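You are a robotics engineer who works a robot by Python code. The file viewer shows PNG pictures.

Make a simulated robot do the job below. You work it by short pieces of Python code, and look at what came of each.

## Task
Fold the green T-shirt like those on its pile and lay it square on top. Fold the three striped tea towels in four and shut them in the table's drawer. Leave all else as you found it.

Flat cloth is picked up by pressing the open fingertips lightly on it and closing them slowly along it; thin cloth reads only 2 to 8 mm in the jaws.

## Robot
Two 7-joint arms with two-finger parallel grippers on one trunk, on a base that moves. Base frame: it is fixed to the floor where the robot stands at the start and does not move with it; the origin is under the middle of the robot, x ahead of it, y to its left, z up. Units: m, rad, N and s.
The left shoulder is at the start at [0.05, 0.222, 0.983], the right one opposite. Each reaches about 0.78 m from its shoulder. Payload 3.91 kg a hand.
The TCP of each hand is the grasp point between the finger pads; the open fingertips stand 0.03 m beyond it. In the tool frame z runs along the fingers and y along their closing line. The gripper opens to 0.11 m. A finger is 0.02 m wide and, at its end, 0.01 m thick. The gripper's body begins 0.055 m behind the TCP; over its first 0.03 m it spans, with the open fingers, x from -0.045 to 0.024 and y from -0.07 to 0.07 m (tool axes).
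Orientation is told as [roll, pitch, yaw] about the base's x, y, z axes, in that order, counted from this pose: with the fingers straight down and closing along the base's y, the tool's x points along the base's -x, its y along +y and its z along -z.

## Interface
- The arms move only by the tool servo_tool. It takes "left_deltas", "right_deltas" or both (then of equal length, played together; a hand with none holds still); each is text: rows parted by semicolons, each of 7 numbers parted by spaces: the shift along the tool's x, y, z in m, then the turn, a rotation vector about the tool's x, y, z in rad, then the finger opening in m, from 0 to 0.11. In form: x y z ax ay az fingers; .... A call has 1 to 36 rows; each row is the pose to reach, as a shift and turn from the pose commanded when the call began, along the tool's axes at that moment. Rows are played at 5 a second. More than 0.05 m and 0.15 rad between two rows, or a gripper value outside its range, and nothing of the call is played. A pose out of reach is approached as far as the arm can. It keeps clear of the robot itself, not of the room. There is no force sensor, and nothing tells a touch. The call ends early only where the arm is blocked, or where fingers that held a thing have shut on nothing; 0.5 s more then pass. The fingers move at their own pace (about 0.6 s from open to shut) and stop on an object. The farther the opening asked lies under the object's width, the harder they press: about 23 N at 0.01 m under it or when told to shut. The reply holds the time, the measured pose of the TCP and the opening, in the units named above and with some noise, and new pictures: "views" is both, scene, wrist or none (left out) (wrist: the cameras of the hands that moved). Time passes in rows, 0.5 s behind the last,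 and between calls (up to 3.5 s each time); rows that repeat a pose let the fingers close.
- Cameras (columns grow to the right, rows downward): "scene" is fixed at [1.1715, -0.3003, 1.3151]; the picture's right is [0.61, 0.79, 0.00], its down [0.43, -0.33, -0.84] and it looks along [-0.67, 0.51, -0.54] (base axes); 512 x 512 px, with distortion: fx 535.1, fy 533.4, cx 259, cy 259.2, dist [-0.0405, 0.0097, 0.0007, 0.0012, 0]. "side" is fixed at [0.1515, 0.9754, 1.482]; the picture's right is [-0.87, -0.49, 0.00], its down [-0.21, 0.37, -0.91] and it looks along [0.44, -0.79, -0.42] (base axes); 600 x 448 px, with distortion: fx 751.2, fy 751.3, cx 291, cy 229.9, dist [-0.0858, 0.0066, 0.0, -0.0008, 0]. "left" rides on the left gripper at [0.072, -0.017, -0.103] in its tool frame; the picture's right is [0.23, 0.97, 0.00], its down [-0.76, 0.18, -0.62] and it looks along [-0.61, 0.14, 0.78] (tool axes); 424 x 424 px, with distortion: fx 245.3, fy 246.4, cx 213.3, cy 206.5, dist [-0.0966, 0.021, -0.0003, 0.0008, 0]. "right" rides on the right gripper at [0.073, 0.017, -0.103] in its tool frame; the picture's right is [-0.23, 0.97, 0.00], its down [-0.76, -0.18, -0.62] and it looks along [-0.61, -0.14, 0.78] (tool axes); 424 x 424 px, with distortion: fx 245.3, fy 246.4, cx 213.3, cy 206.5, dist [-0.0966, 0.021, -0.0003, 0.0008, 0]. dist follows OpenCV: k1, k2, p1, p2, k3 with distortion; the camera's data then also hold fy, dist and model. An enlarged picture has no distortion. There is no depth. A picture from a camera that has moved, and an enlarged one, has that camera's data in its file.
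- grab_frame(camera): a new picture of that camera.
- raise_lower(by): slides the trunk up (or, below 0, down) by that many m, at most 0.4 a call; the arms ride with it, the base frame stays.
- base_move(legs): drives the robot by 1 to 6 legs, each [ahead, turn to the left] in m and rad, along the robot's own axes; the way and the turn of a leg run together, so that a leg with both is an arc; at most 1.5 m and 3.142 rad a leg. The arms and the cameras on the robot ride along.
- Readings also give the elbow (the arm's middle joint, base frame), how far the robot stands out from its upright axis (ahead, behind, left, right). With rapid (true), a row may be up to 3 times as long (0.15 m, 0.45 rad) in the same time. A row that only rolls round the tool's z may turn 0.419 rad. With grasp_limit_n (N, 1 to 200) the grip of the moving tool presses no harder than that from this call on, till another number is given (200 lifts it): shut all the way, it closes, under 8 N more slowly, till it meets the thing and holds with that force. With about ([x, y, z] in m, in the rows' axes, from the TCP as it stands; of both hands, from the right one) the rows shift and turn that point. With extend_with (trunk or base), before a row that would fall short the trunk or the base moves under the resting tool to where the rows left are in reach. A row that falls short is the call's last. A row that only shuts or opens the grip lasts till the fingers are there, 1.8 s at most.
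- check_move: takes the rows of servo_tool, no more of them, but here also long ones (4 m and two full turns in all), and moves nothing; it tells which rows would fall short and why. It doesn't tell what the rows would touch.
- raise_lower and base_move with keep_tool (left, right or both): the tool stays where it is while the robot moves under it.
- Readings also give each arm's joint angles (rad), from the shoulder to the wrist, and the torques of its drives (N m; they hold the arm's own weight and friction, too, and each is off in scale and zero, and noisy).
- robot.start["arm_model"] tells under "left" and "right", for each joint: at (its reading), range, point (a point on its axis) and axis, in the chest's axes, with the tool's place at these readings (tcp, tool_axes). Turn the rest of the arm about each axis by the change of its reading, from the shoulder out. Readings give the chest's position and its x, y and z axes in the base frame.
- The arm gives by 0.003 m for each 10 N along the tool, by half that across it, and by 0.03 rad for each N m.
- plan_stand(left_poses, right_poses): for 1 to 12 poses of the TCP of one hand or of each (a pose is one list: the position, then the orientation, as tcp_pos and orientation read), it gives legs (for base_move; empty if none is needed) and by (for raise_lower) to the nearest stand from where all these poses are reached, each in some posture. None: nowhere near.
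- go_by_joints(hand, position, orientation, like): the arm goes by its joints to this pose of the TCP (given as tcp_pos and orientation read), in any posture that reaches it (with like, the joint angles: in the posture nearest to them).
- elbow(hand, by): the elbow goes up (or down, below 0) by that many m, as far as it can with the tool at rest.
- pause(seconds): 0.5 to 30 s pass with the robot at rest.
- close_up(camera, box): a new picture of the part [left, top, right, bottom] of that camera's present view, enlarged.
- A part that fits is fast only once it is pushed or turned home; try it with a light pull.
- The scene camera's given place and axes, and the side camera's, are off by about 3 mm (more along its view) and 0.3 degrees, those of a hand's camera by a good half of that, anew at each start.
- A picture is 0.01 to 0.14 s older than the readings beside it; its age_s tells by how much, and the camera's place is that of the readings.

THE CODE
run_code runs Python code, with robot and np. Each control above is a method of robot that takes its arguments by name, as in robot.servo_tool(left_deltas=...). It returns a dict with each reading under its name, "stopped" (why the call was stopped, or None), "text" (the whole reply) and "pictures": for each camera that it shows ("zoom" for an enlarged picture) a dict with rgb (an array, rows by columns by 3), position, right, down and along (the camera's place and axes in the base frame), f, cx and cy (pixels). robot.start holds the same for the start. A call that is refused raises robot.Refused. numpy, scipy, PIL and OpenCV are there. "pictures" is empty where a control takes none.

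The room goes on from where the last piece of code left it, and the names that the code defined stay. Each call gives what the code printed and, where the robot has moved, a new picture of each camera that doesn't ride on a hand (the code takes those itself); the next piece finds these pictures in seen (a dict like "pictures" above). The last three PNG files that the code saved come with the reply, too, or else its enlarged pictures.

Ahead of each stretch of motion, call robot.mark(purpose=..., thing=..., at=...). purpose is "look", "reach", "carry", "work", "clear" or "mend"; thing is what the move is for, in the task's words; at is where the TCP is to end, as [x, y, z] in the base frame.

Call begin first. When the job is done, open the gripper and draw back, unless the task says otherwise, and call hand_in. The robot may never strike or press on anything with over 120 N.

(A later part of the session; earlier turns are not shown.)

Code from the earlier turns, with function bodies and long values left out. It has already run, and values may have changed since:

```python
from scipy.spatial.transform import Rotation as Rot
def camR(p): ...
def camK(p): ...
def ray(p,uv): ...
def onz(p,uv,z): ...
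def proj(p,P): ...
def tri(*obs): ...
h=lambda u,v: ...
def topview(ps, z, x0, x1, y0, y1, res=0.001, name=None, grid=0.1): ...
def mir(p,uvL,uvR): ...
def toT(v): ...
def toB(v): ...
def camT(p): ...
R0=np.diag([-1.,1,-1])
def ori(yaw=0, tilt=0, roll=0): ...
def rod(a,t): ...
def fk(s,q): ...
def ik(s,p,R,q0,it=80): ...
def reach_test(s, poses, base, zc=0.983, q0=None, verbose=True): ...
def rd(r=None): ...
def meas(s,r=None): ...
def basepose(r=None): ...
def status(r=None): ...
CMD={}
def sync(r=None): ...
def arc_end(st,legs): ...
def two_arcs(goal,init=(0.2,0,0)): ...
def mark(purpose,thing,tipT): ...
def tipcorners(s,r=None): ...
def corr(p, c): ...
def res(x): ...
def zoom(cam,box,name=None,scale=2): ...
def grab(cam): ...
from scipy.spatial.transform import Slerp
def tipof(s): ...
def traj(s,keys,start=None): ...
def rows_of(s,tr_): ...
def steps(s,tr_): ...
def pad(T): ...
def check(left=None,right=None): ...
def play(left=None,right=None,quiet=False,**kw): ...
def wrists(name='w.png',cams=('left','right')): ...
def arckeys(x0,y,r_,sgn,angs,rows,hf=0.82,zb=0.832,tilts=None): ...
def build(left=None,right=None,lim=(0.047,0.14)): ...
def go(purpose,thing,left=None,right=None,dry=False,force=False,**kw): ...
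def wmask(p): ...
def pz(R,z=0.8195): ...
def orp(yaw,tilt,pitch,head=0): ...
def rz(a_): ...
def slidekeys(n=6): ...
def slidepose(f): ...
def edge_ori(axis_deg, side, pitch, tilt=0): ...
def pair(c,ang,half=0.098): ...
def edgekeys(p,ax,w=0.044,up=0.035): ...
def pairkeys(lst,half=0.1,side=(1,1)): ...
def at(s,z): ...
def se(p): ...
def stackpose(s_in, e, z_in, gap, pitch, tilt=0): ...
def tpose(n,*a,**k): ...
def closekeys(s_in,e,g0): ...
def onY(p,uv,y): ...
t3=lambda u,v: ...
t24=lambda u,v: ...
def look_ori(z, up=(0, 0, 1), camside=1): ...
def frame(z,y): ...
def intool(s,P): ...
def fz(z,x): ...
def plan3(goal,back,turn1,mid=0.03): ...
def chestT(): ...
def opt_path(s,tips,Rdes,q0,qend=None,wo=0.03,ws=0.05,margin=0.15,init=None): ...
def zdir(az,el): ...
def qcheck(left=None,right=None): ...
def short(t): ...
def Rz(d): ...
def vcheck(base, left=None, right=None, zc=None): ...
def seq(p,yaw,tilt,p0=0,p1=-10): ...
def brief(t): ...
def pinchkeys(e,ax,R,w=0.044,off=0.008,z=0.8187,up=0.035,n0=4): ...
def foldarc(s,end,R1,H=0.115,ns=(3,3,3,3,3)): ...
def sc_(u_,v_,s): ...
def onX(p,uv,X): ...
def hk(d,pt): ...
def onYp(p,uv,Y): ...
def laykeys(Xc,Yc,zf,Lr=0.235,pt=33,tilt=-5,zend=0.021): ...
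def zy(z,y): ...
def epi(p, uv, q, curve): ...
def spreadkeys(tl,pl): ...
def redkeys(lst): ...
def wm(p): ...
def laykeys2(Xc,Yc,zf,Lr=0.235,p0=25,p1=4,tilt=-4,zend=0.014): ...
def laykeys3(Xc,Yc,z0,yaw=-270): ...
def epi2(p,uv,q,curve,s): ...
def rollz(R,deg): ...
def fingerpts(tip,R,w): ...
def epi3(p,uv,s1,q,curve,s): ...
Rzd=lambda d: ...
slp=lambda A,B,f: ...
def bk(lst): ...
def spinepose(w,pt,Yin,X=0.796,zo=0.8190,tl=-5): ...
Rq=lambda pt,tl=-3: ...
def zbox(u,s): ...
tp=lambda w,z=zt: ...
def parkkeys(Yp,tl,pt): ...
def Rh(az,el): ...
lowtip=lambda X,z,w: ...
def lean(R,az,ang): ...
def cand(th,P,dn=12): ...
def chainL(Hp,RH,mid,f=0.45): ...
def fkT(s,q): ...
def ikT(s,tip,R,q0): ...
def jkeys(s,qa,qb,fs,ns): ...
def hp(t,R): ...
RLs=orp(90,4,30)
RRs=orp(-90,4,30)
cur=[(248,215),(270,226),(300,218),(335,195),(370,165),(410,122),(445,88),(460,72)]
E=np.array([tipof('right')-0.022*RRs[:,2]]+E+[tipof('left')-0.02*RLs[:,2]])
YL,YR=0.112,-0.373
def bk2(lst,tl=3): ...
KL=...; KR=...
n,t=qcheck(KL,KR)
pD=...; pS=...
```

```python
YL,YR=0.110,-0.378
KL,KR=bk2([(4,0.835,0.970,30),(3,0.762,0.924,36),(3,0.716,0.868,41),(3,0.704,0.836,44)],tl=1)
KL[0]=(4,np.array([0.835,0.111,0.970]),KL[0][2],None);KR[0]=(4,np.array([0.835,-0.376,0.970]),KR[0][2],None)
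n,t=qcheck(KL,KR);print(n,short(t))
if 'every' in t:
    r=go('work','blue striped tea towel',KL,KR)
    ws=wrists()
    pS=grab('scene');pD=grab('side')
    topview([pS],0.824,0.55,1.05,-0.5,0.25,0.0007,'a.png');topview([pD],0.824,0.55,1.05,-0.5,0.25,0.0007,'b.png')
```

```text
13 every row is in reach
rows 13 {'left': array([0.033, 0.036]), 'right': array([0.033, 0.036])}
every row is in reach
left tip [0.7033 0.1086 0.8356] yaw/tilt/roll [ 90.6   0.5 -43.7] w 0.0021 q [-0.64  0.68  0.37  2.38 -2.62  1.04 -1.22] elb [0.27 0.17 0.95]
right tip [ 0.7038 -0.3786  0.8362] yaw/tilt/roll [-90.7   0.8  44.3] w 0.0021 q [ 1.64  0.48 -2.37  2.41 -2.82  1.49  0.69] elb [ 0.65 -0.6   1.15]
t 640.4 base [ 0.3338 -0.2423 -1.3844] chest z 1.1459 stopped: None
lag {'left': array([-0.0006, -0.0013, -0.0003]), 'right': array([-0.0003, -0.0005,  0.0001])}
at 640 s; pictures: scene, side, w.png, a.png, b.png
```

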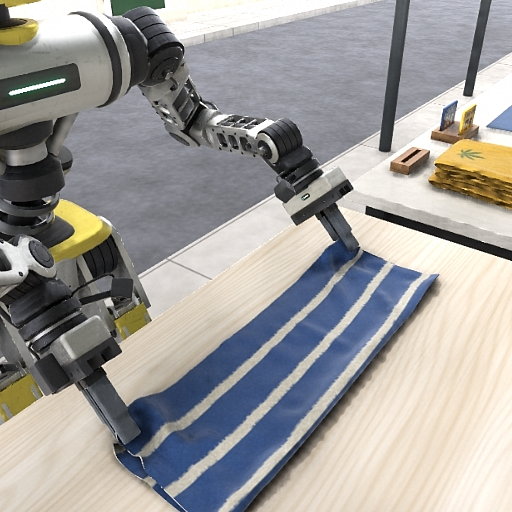

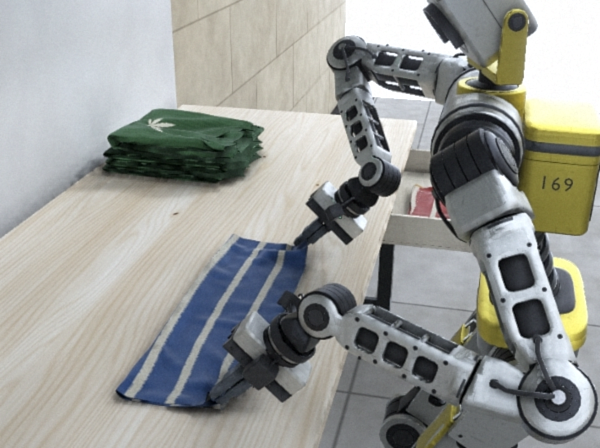

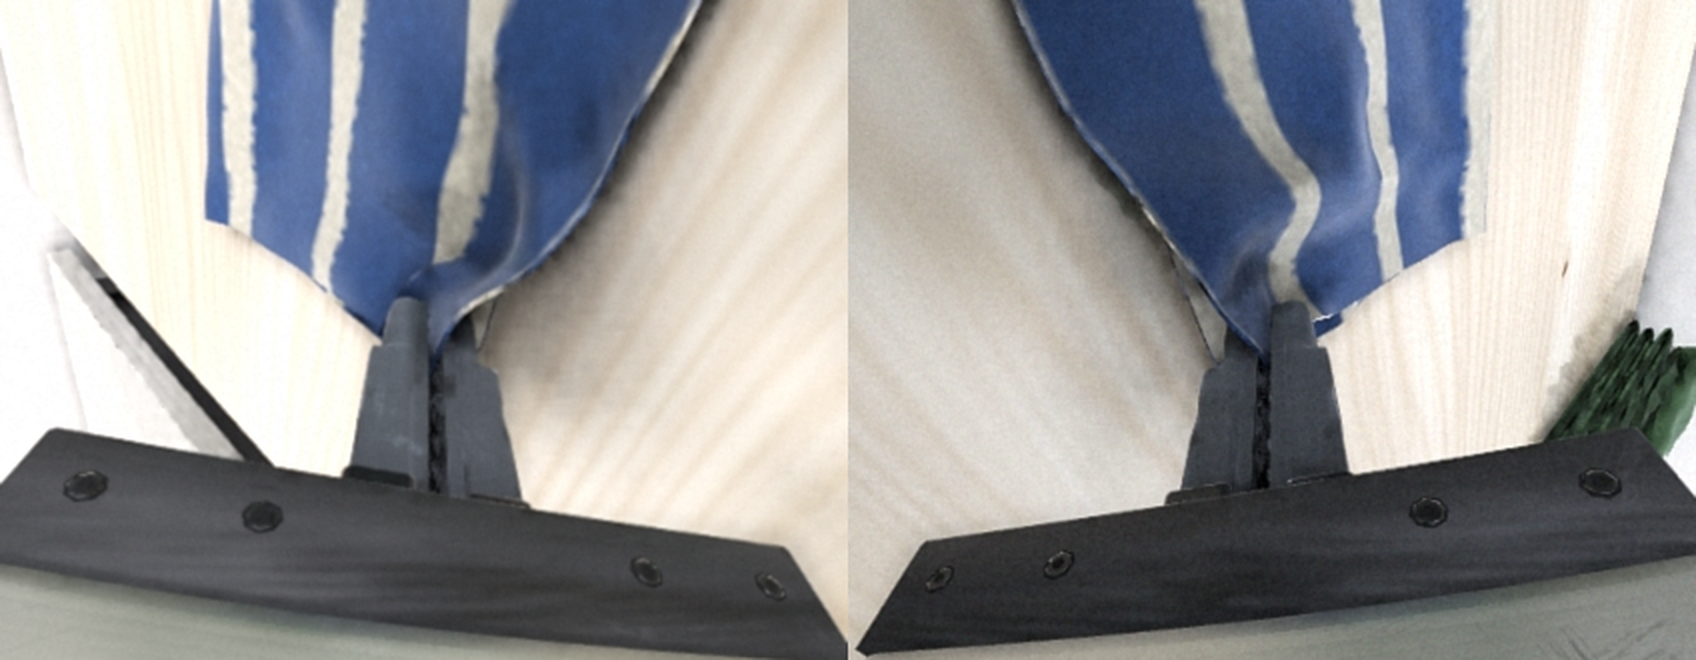

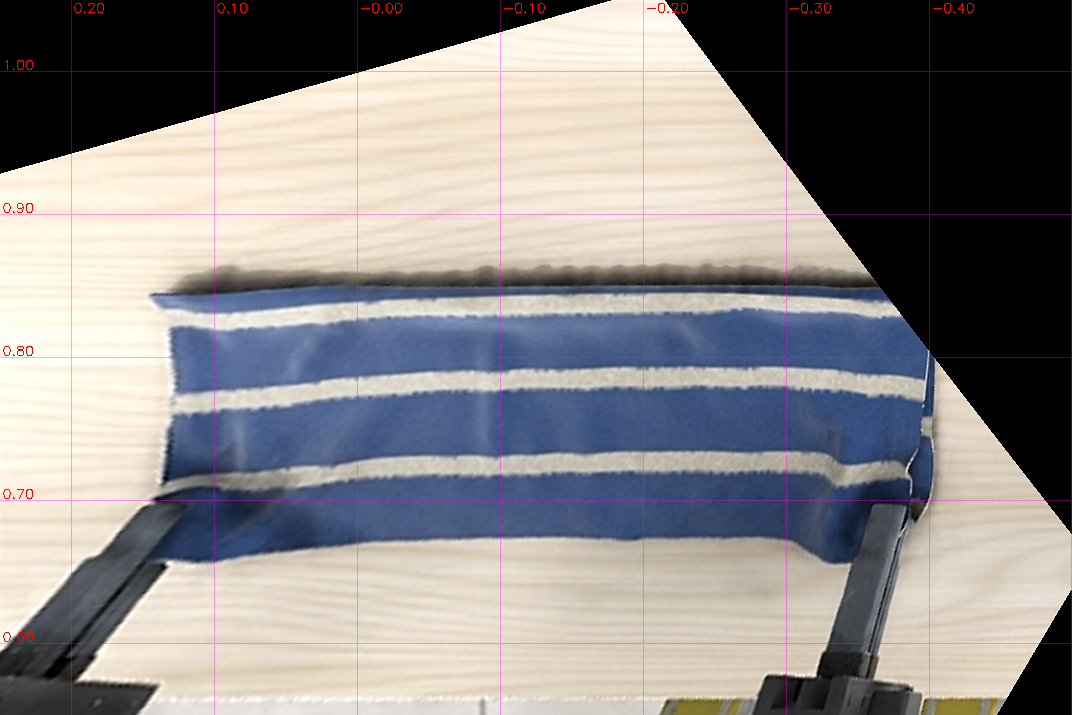

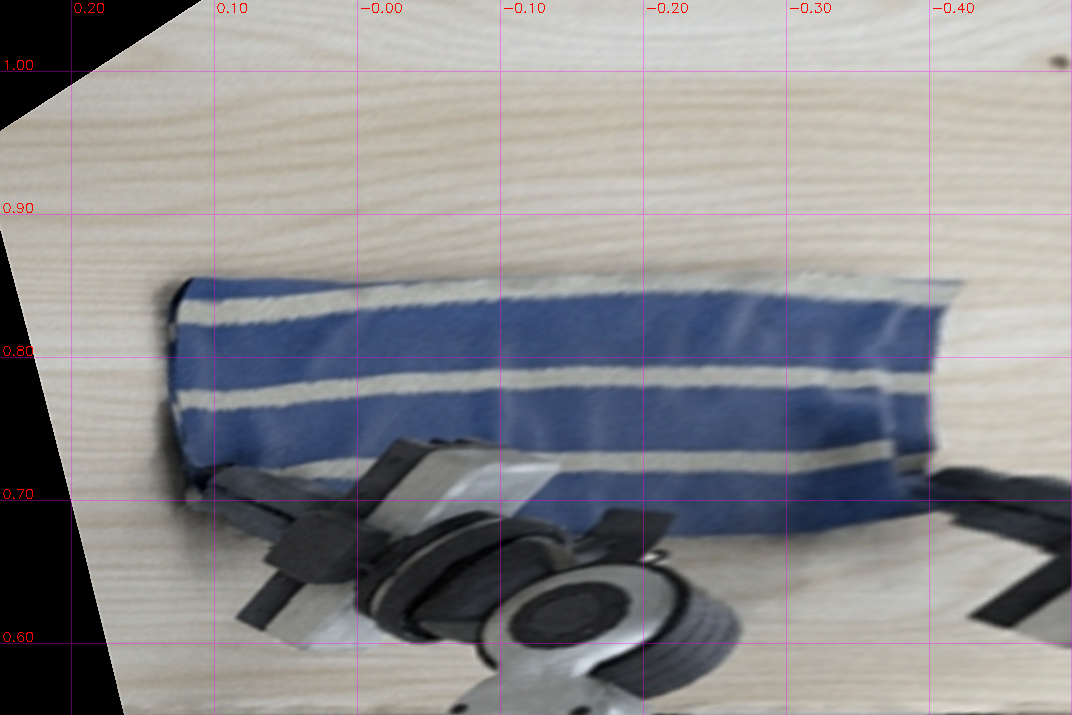

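```python
tl_,tr_=tipof('left'),tipof('right')
RP=orp(90,4,2.5,-90)
KL=[(2,None,None,0.018),(4,tl_+[-0.003,0.042,0.004],None,0.02),(4,(0.725,0.175,0.885),slp(CMD['left'][1],RP,0.35),0.036),(7,(0.765,0.118,0.875),RP,0.048)]
KR=[(2,None,None,0.018),(4,tr_+[-0.003,-0.042,0.004],None,0.02),(4,(0.70,-0.50,0.90),slp(CMD['right'][1],ori(-140),0.35),0.036),(7,(0.70,-0.68,0.97),ori(-140),0.05)]
n,t=qcheck(KL+[(3,(0.765,0.113,0.8187),None,None)],KR);print(n,short(t))
if 'every' in t:
    r=go('clear','blue striped tea towel',KL,KR)
    ws=wrists()
    pS=grab('scene');pD=grab('side')
    topview([pS],0.824,0.55,1.05,-0.5,0.25,0.0007,'a.png');topview([wm(ws[0])],0.824,0.6,0.95,-0.1,0.25,0.0004,'b.png',0.05)
```

```text
24 right hand would fall short: row 6..9 (row 6: joint 3, 5 at its end; short by 0.009 m and 0.017 rad; another posture of the arm reaches the last pose)
at 640 s; pictures: scene, side
```

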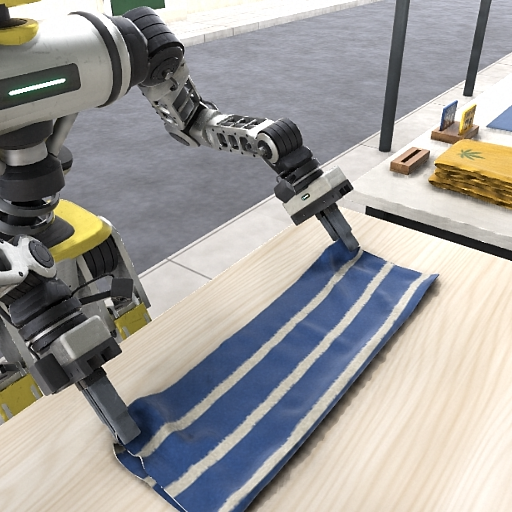

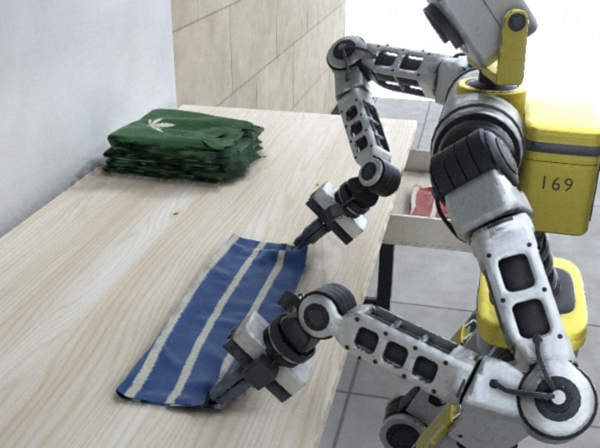

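```python
KR=[(2,None,None,0.018),(4,tr_+[-0.003,-0.042,0.004],orp(-90,1,37),0.02),(4,(0.70,-0.50,0.90),slp(orp(-90,1,37),ori(-140),0.45),0.036),(7,(0.70,-0.68,0.97),ori(-140),0.05)]
n,t=qcheck(KL+[(3,(0.765,0.113,0.8187),None,None)],KR);print(n,short(t))
if 'every' in t:
    r=go('clear','blue striped tea towel',KL,KR)
    ws=wrists()
    pS=grab('scene');pD=grab('side')
    topview([pS],0.824,0.55,1.05,-0.5,0.25,0.0007,'a.png');topview([wm(ws[0])],0.824,0.6,0.95,-0.1,0.25,0.0004,'b.png',0.05)
```

```text
24 every row is in reach
rows 21 {'left': array([0.017, 0.136]), 'right': array([0.026, 0.105])}
every row is in reach
left tip [0.7646 0.1166 0.8743] yaw/tilt/roll [-0.1  3.8 -2.9] w 0.0491 q [-0.91  2.01  0.55  1.81 -1.38  1.04 -2.63] elb [0.51 0.24 1.22]
right tip [ 0.7003 -0.6809  0.971 ] yaw/tilt/roll [-139.8   -0.2    0.1] w 0.0489 q [ 2.    1.45 -1.89  1.83 -1.49  1.66 -0.35] elb [ 0.42 -0.76  1.16]
t 646.0 base [ 0.3338 -0.2423 -1.3844] chest z 1.1459 stopped: None
lag {'left': array([-0.0003, -0.0011, -0.0007]), 'right': array([ 0.0001, -0.0009,  0.001 ])}
at 646 s; pictures: scene, side, w.png, a.png, b.png
```

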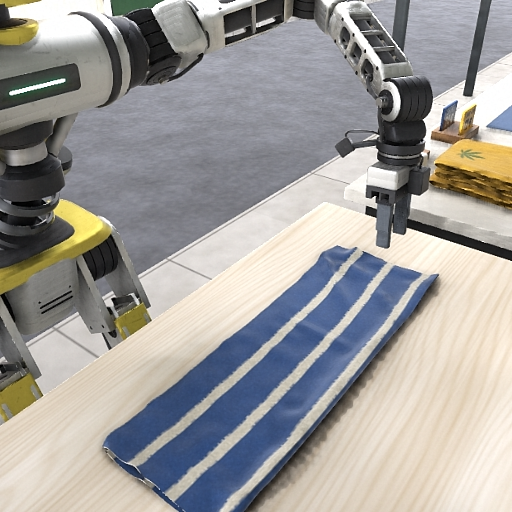

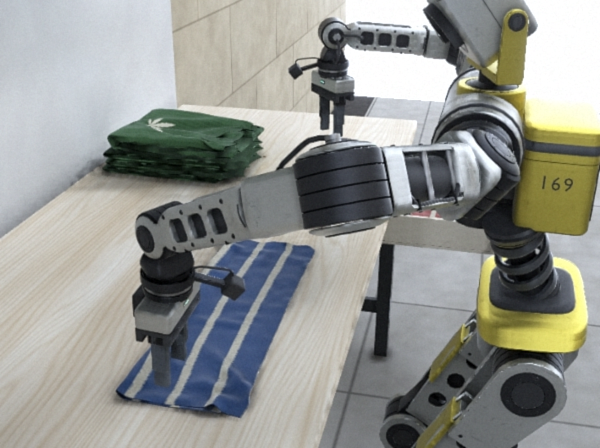

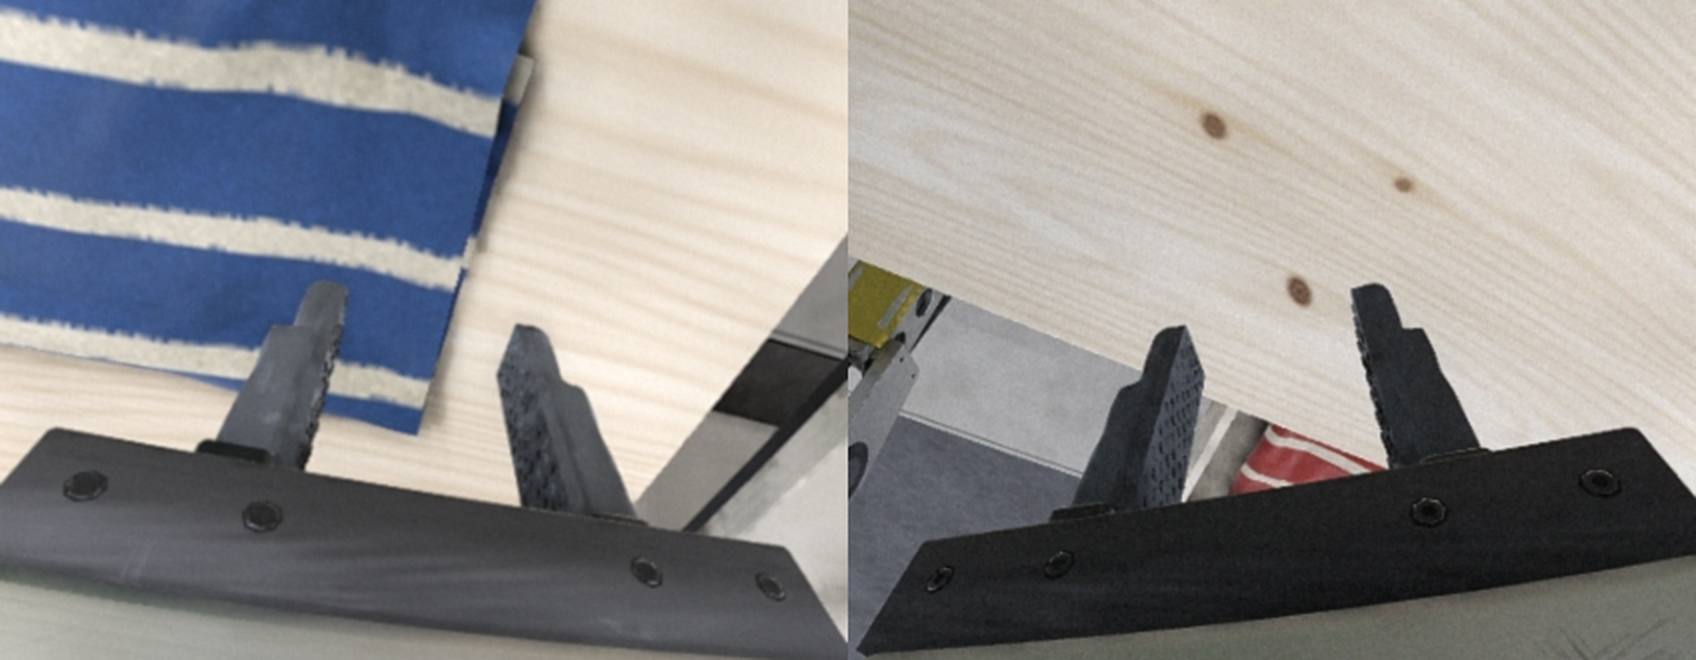

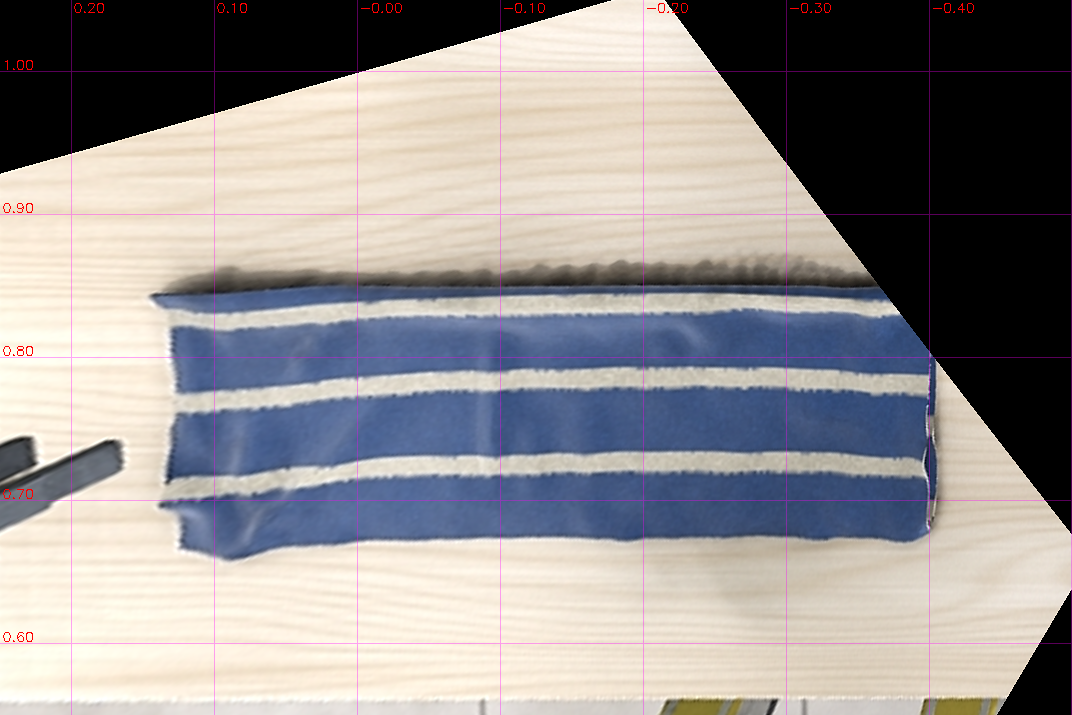

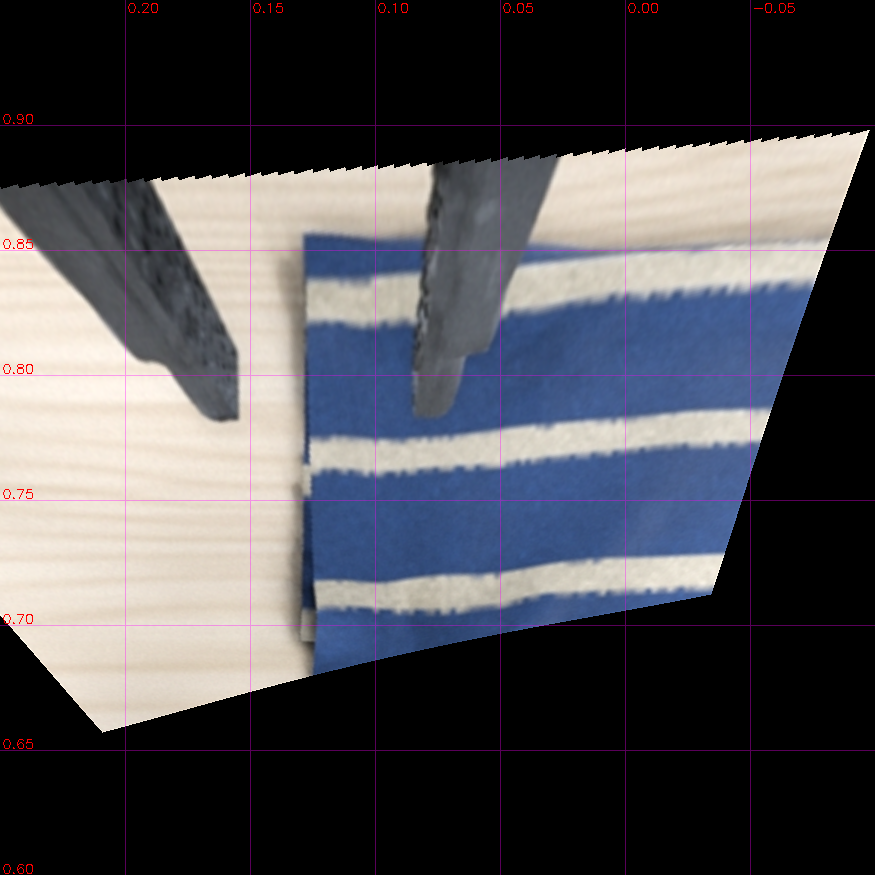

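```python
RF=orp(90,4,-15,-90)
PK=pinchkeys((0.764,0.128),np.array([0,-1.,0]),RP,w=0.048,n0=2)
for k in PK: print(k[0],None if k[1] is None else np.round(k[1],4),k[3])
a_=PK[-1][1];b_=np.array([0.768,-0.368,0.834]);sl=Slerp([0,1],Rot.from_matrix([RP,RF]));K=[]
for n,(f,hh) in zip((3,3,3,3,3),[(0.17,0.72),(0.45,1.0),(0.72,0.8),(0.93,0.3),(1,0)]):
    p=a_+(b_-a_)*f;p[2]=b_[2]+0.17*hh;K.append((n,p,sl(min(1,f*1.1)).as_matrix(),None))
ST=[(2,None,None,0.032),(5,(0.745,-0.425,0.830),orp(90,4,6,-90),None)]
n,t=qcheck(PK[-1:]+K+ST,None);print(n,short(t))
```

```text
2 [0.764  0.112  0.8444] 0.048
3 [0.764  0.112  0.8194] 0.048
1 None None
5 [0.764  0.0945 0.8194] 0.013
2 [0.764  0.091  0.8194] 0.0
1 None 0.0
3 [0.764  0.091  0.8544] None
29 left hand would fall short: row 12..29 (row 12: joint 1, 2 at its end; short by 0.028 m and 0.017 rad; another posture of the arm reaches the last pose)
at 646 s; pictures: scene, side
```

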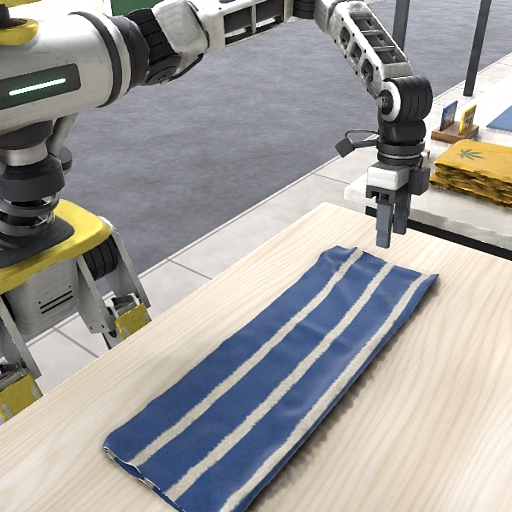

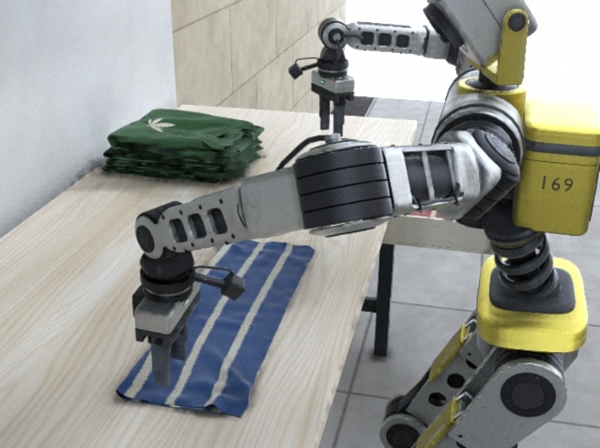

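```python
o_,Rc_=chestT()
qn=np.array(rd()['left_joint angles']);tgt=np.array([0.764,0.112,0.89])
for q0 in [[1.9,1.1,-2.1,1.8,-1.5,1.2,-2.5],[1.6,1.1,-1.8,1.8,-1.4,1.3,-2.5],[1.2,1.1,-1.3,1.8,-1.2,1.4,-2.5]]:
    qt,e=ikT('left',tgt,RP,q0);print(np.round(qt,2),round(e,4),np.round(fkT('left',qt)[2][3],2))
    for f in np.linspace(0,1,7):
        t_,R_,pts=fkT('left',qn+(qt-qn)*f);print('   ',round(f,2),np.round(t_,3),'z',np.round(R_[:,2],2),'elb',np.round(pts[3],2))
```

```text
[ 1.94  1.26 -2.13  1.83 -1.52  1.26 -2.58] 0.0001 [0.5  0.25 1.17]
    0.0 [0.764 0.118 0.874] z [ 0.07 -0.05 -1.  ] elb [0.51 0.24 1.22]
    0.17 [0.736 0.198 0.895] z [ 0.1   0.   -0.99] elb [0.45 0.26 1.22]
    0.33 [0.709 0.221 0.883] z [ 0.11 -0.06 -0.99] elb [0.41 0.27 1.2 ]
    0.5 [0.704 0.196 0.86 ] z [ 0.11 -0.16 -0.98] elb [0.41 0.28 1.16]
    0.67 [0.721 0.147 0.849] z [ 0.09 -0.23 -0.97] elb [0.43 0.27 1.13]
    0.83 [0.743 0.111 0.859] z [ 0.06 -0.19 -0.98] elb [0.47 0.27 1.14]
    1.0 [0.764 0.112 0.89 ] z [ 0.07 -0.04 -1.  ] elb [0.5  0.25 1.17]
[ 1.68  1.29 -1.82  1.83 -1.58  1.34 -2.58] 0.0002 [0.5  0.26 1.15]
    0.0 [0.764 0.118 0.874] z [ 0.07 -0.05 -1.  ] elb [0.51 0.24 1.22]
    0.17 [0.739 0.195 0.896] z [ 0.1   0.01 -1.  ] elb [0.46 0.26 1.22]
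    0.33 [0.712 0.223 0.89 ] z [ 0.11 -0.02 -0.99] elb [0.42 0.27 1.2 ]
    0.5 [0.705 0.208 0.871] z [ 0.1  -0.1  -0.99] elb [0.41 0.28 1.16]
    0.67 [0.718 0.168 0.858] z [ 0.08 -0.17 -0.98] elb [0.43 0.27 1.13]
    0.83 [0.74  0.128 0.864] z [ 0.06 -0.16 -0.99] elb [0.46 0.27 1.13]
    1.0 [0.764 0.112 0.89 ] z [ 0.07 -0.04 -1.  ] elb [0.5  0.26 1.15]
[ 1.29  1.29 -1.36  1.83 -1.66  1.45 -2.58] 0.0 [0.49 0.26 1.12]
    0.0 [0.764 0.118 0.874] z [ 0.07 -0.05 -1.  ] elb [0.51 0.24 1.22]
    0.17 [0.743 0.188 0.896] z [ 0.09  0.01 -1.  ] elb [0.46 0.26 1.22]
    0.33 [0.719 0.22  0.896] z [ 0.1  0.  -1. ] elb [0.43 0.27 1.2 ]
    0.5 [0.708 0.215 0.881] z [ 0.09 -0.05 -0.99] elb [0.41 0.28 1.16]
    0.67 [0.717 0.184 0.869] z [ 0.08 -0.11 -0.99] elb [0.42 0.28 1.13]
    0.83 [0.738 0.144 0.87 ] z [ 0.06 -0.11 -0.99] elb [0.45 0.27 1.11]
    1.0 [0.764 0.112 0.89 ] z [ 0.07 -0.04 -1.  ] elb [0.49 0.26 1.12]
at 646 s; pictures: none, as the robot has not moved
```

```python
Mb=np.array([toB(v)-toB(np.zeros(3)) for v in np.eye(3)]).T
def gbj(s,tip,R,like,purpose,thing):
    p=np.array(tip)-0.03*R[:,2];mark(purpose,thing,p);w=CMD[s][2]
    r=robot.go_by_joints(hand=s,position=[float(v) for v in toB(p)],orientation=[float(v) for v in Rot.from_matrix(Mb@R@R0).as_euler('xyz')],like=[float(v) for v in like])
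    rd(r);CMD[s]=[p,R,w];status();print('lag',np.round(meas(s)[0]-p,4));return r
print(Rot.from_matrix(Mb@meas('left')[1]@R0).as_euler('xyz'),rd()['left_orientation'])
r=gbj('left',(0.764,0.112,0.875),RP,[1.68,1.29,-1.82,1.83,-1.58,1.34,-2.58],'reach','blue striped tea towel')
n,t=qcheck(PK[-1:]+K+ST,None);print(n,short(t))
```

```text
[-0.051 -0.066  0.265] [-0.051, -0.066, 0.265]
left tip [0.7637 0.1121 0.8747] yaw/tilt/roll [ 0.4  3.9 -2.8] w 0.0491 q [ 1.59  1.29 -1.77  1.83 -1.61  1.32 -2.57] elb [0.5  0.26 1.14]
right tip [ 0.7003 -0.6809  0.9708] yaw/tilt/roll [-139.8   -0.2    0.2] w 0.0489 q [ 2.    1.45 -1.89  1.83 -1.5   1.66 -0.35] elb [ 0.42 -0.76  1.16]
t 651.1 base [ 0.3338 -0.2423 -1.3844] chest z 1.1456 stopped: None
lag [-0.0002  0.0002 -0.0003]
29 every row is in reach
at 651 s; pictures: scene, side
```

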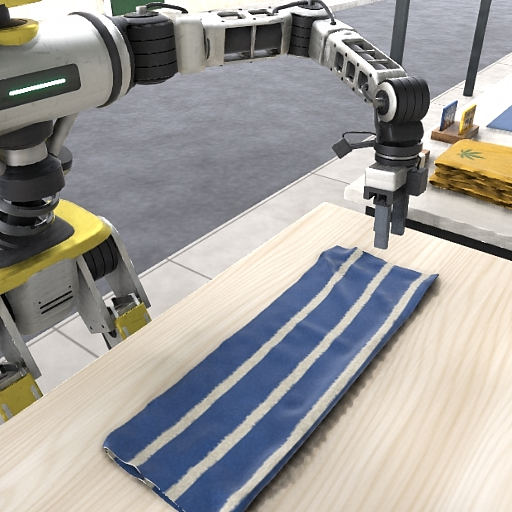

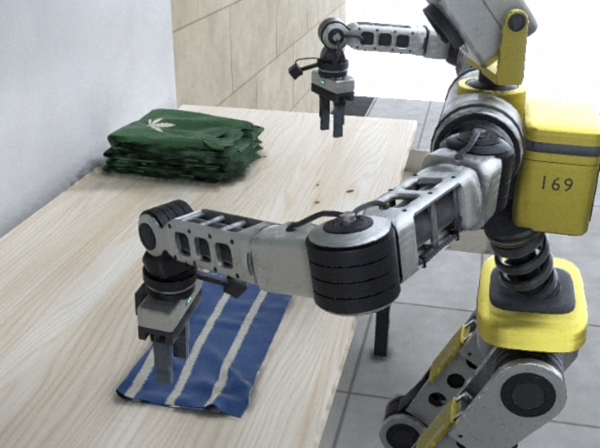

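```python
r=go('reach','blue striped tea towel',PK,None)
pL=zoom('left',[90,40,330,280],'a.png',2)
pD=zoom('side',[90,320,270,440],'b.png',2)
```

```text
rows 17 {'left': array([0.018, 0.   ])}
every row is in reach
left tip [0.764  0.0906 0.8543] yaw/tilt/roll [ 0.   4.1 -2.4] w 0.0039 q [ 1.52  1.25 -1.76  1.85 -1.66  1.27 -2.5 ] elb [0.51 0.25 1.14]
right tip [ 0.7004 -0.6808  0.971 ] yaw/tilt/roll [-139.8   -0.2    0.2] w 0.0489 q [ 2.    1.45 -1.89  1.83 -1.5   1.66 -0.35] elb [ 0.42 -0.76  1.16]
t 655.0 base [ 0.3338 -0.2423 -1.3844] chest z 1.1456 stopped: None
lag {'left': array([-0.    , -0.0005, -0.0001])}
at 655 s; pictures: scene, side, a.png, b.png
```

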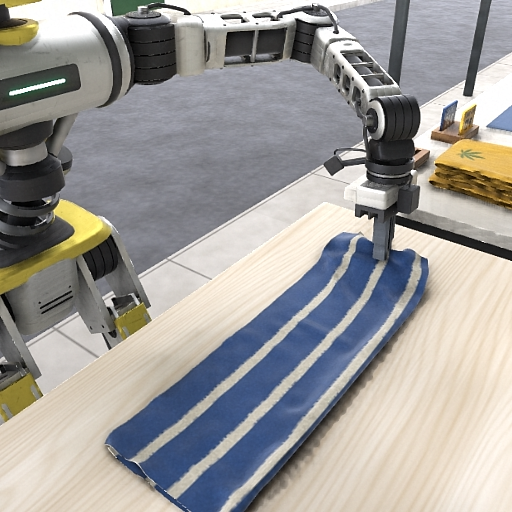

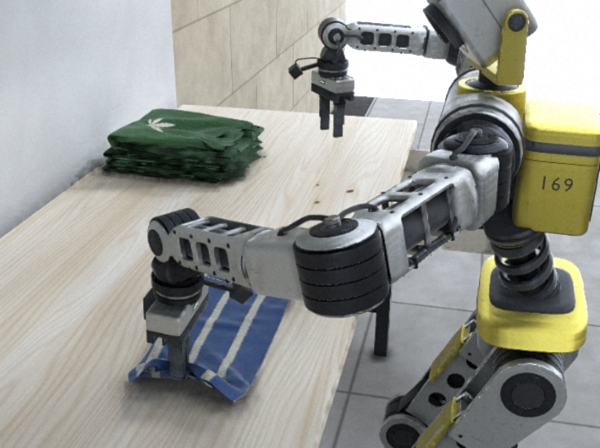

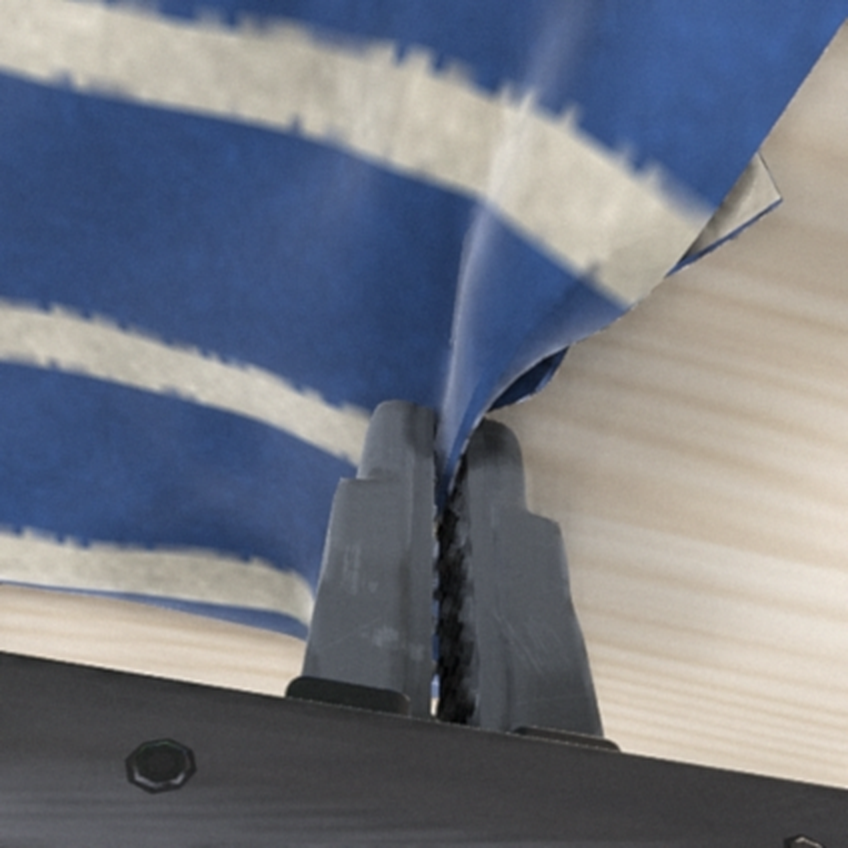

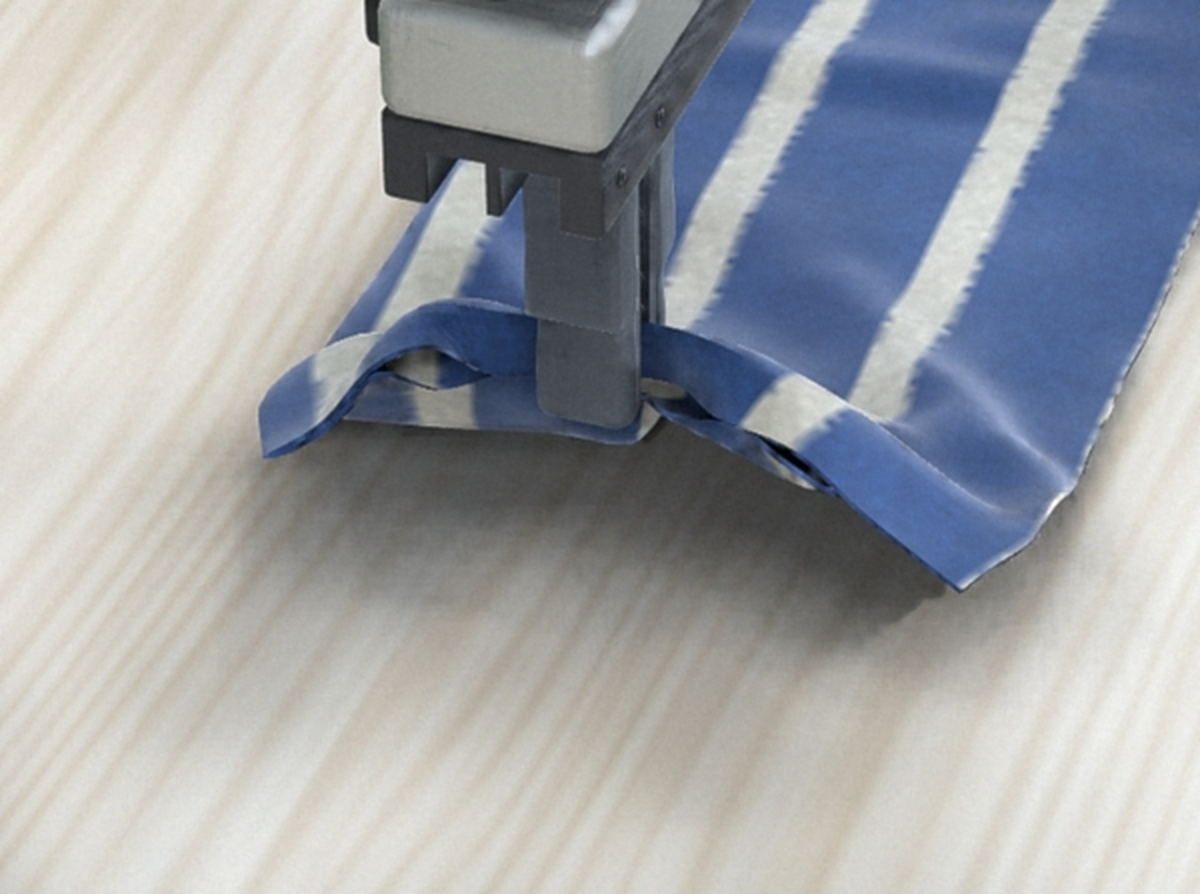

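```python
K=foldarc('left',(0.767,-0.368,0.834),RF,H=0.17,ns=(3,4,4,3,3))
r=go('work','blue striped tea towel',K,None)
ws=wrists()
pS=zoom('scene',[60,290,340,512],'a.png',2);pD=zoom('side',[170,200,340,330],'b.png',2)
```

```text
rows 19 {'left': array([0.043, 0.024])}
every row is in reach
left tip [ 0.7671 -0.3686  0.8337] yaw/tilt/roll [-1.3  3.7 15. ] w 0.0036 q [ 1.47 -0.41 -1.86  0.83 -1.61  1.55 -1.87] elb [ 0.65 -0.16  1.11]
right tip [ 0.7003 -0.6809  0.9709] yaw/tilt/roll [-139.8   -0.2    0.2] w 0.0489 q [ 1.98  1.45 -1.87  1.83 -1.5   1.66 -0.35] elb [ 0.42 -0.76  1.16]
t 659.2 base [ 0.3338 -0.2423 -1.3844] chest z 1.1462 stopped: None
lag {'left': array([ 0.0002, -0.0005, -0.0003])}
at 659 s; pictures: scene, side, w.png, a.png, b.png
```

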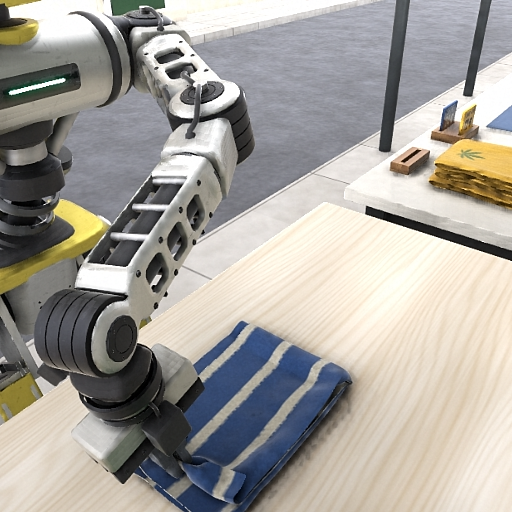

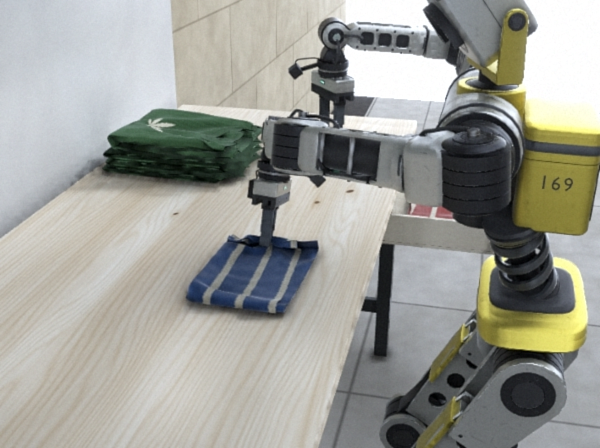

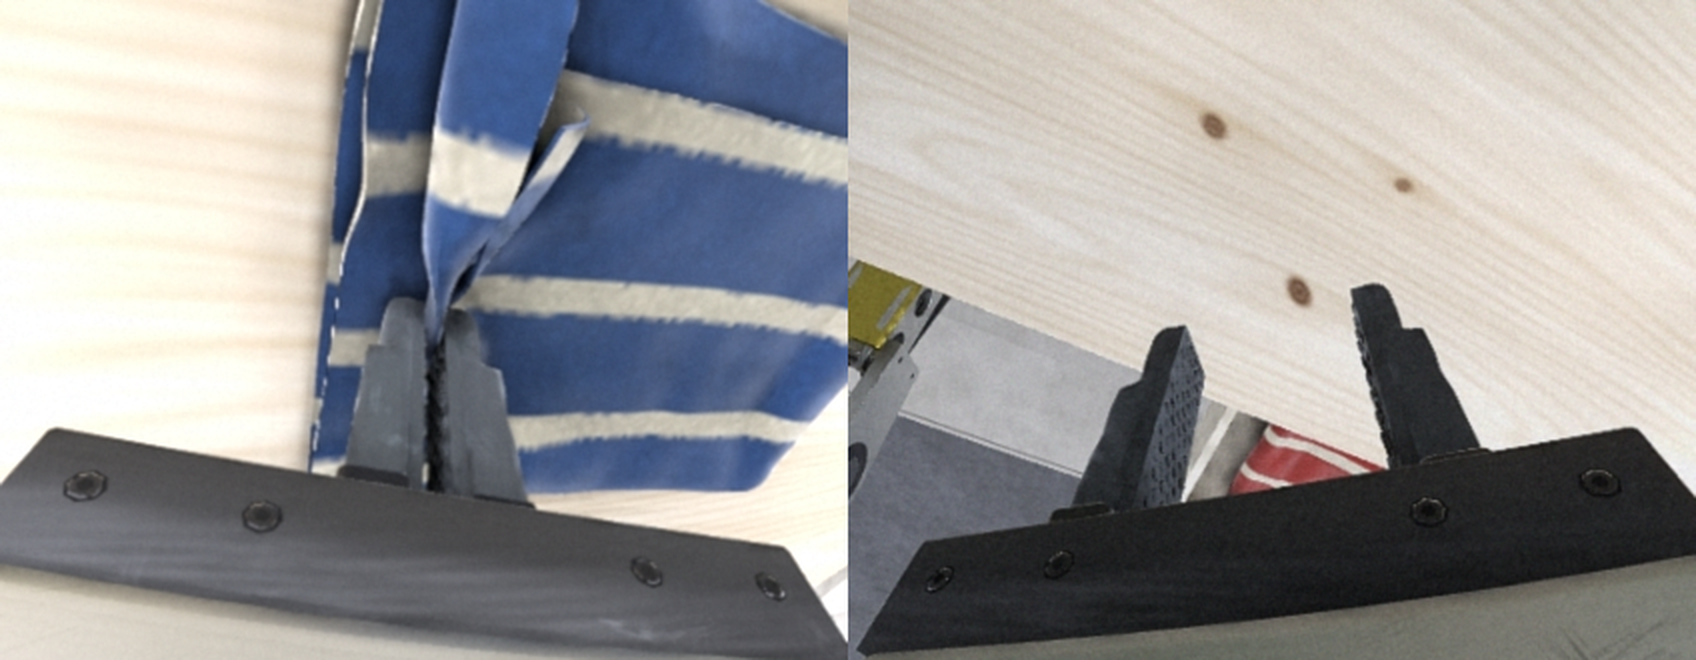

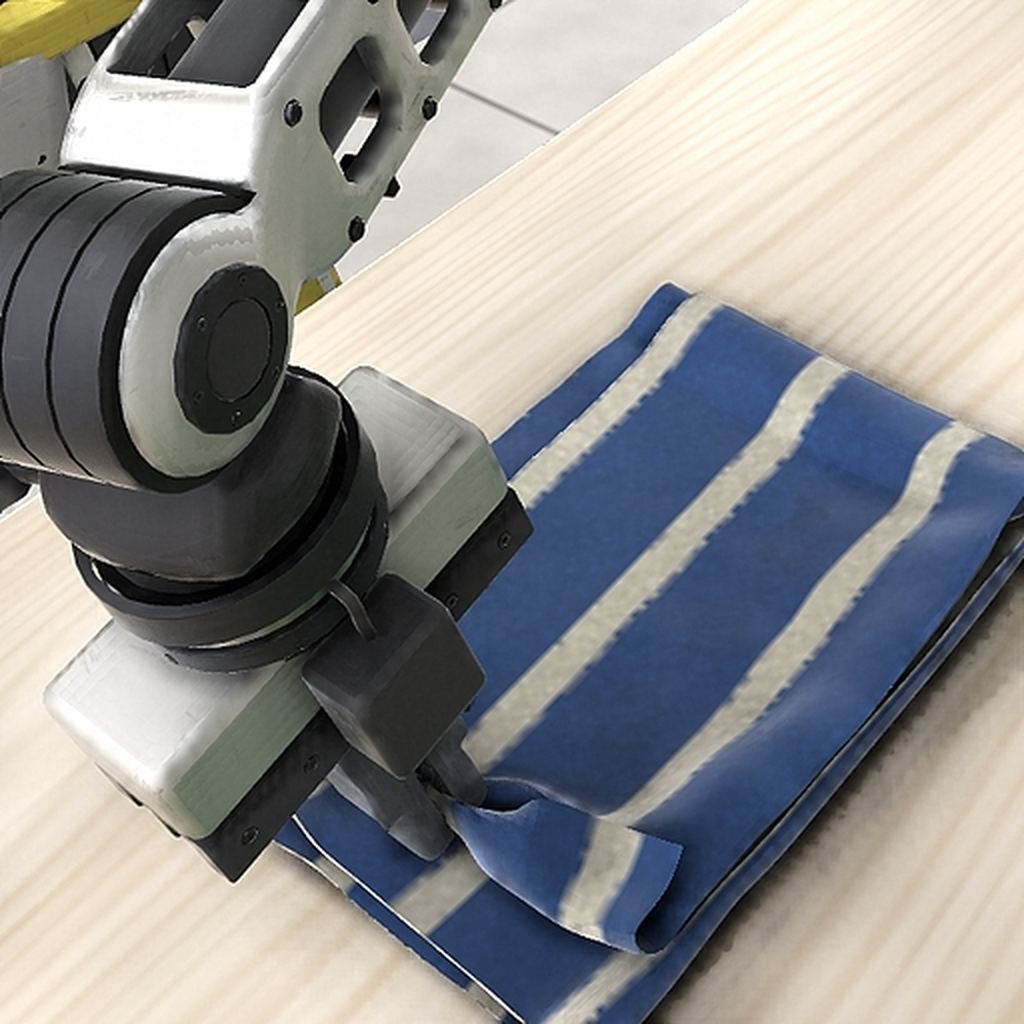

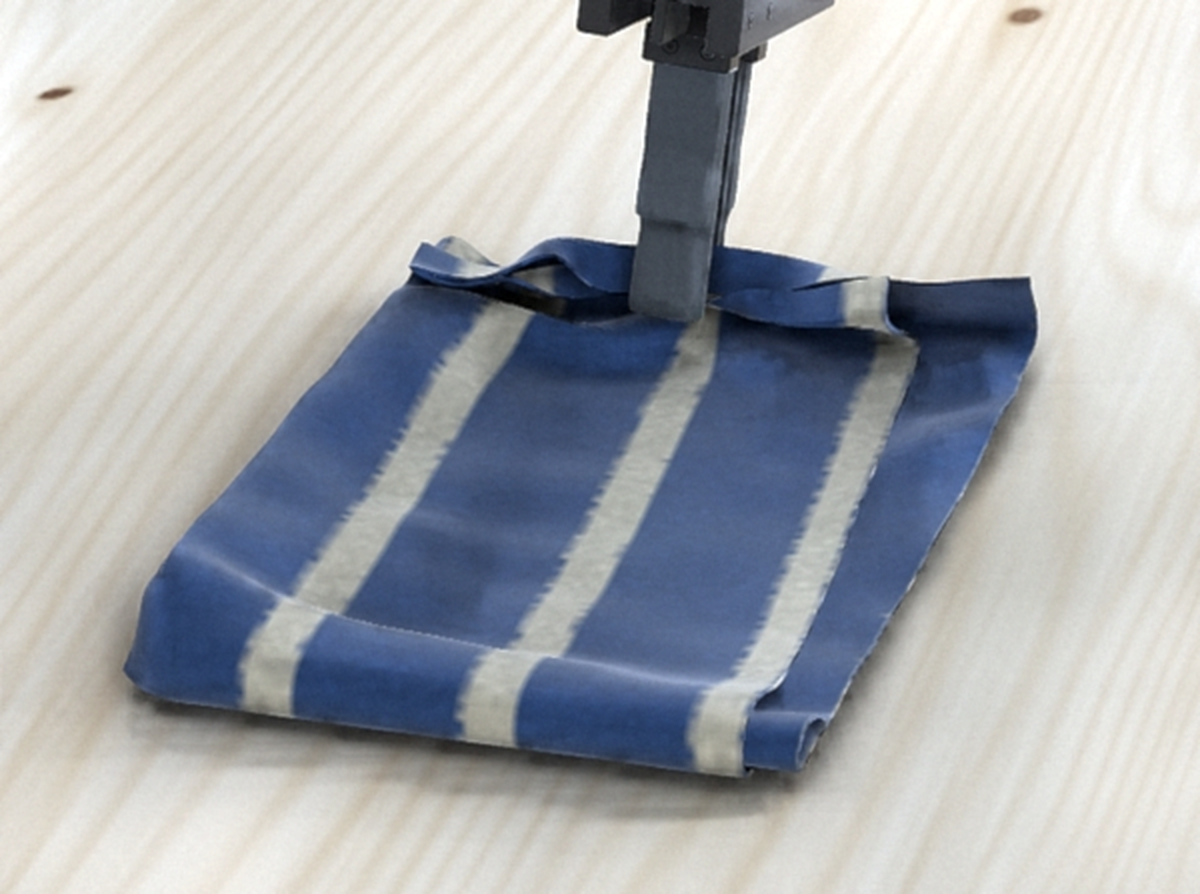

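```python
ST=[(2,None,None,0.032),(5,(0.745,-0.427,0.830),orp(90,4,6,-90),None),(3,(0.735,-0.425,0.875),orp(90,4,2,-90),None)]
n,t=qcheck(ST,None);print(n,short(t))
if 'every' in t:
    r=go('work','blue striped tea towel',ST,None)
    ws=wrists()
    pS=zoom('scene',[60,290,340,512],'a.png',2);pD=zoom('side',[170,200,340,330],'b.png',2)
```

```text
10 every row is in reach
rows 10 {'left': array([0.022, 0.087])}
every row is in reach
left tip [ 0.735  -0.4258  0.8753] yaw/tilt/roll [ 0.2  3.9 -2.2] w 0.0317 q [ 1.54 -0.3  -1.72  1.11 -1.6   1.38 -1.68] elb [ 0.66 -0.14  1.13]
right tip [ 0.7004 -0.6809  0.9709] yaw/tilt/roll [-139.8   -0.2    0.2] w 0.0489 q [ 1.98  1.45 -1.87  1.83 -1.5   1.66 -0.35] elb [ 0.42 -0.76  1.16]
t 662.0 base [ 0.3338 -0.2423 -1.3844] chest z 1.1462 stopped: None
lag {'left': array([ 0.    , -0.0007,  0.0003])}
at 662 s; pictures: scene, side, w.png, a.png, b.png
```

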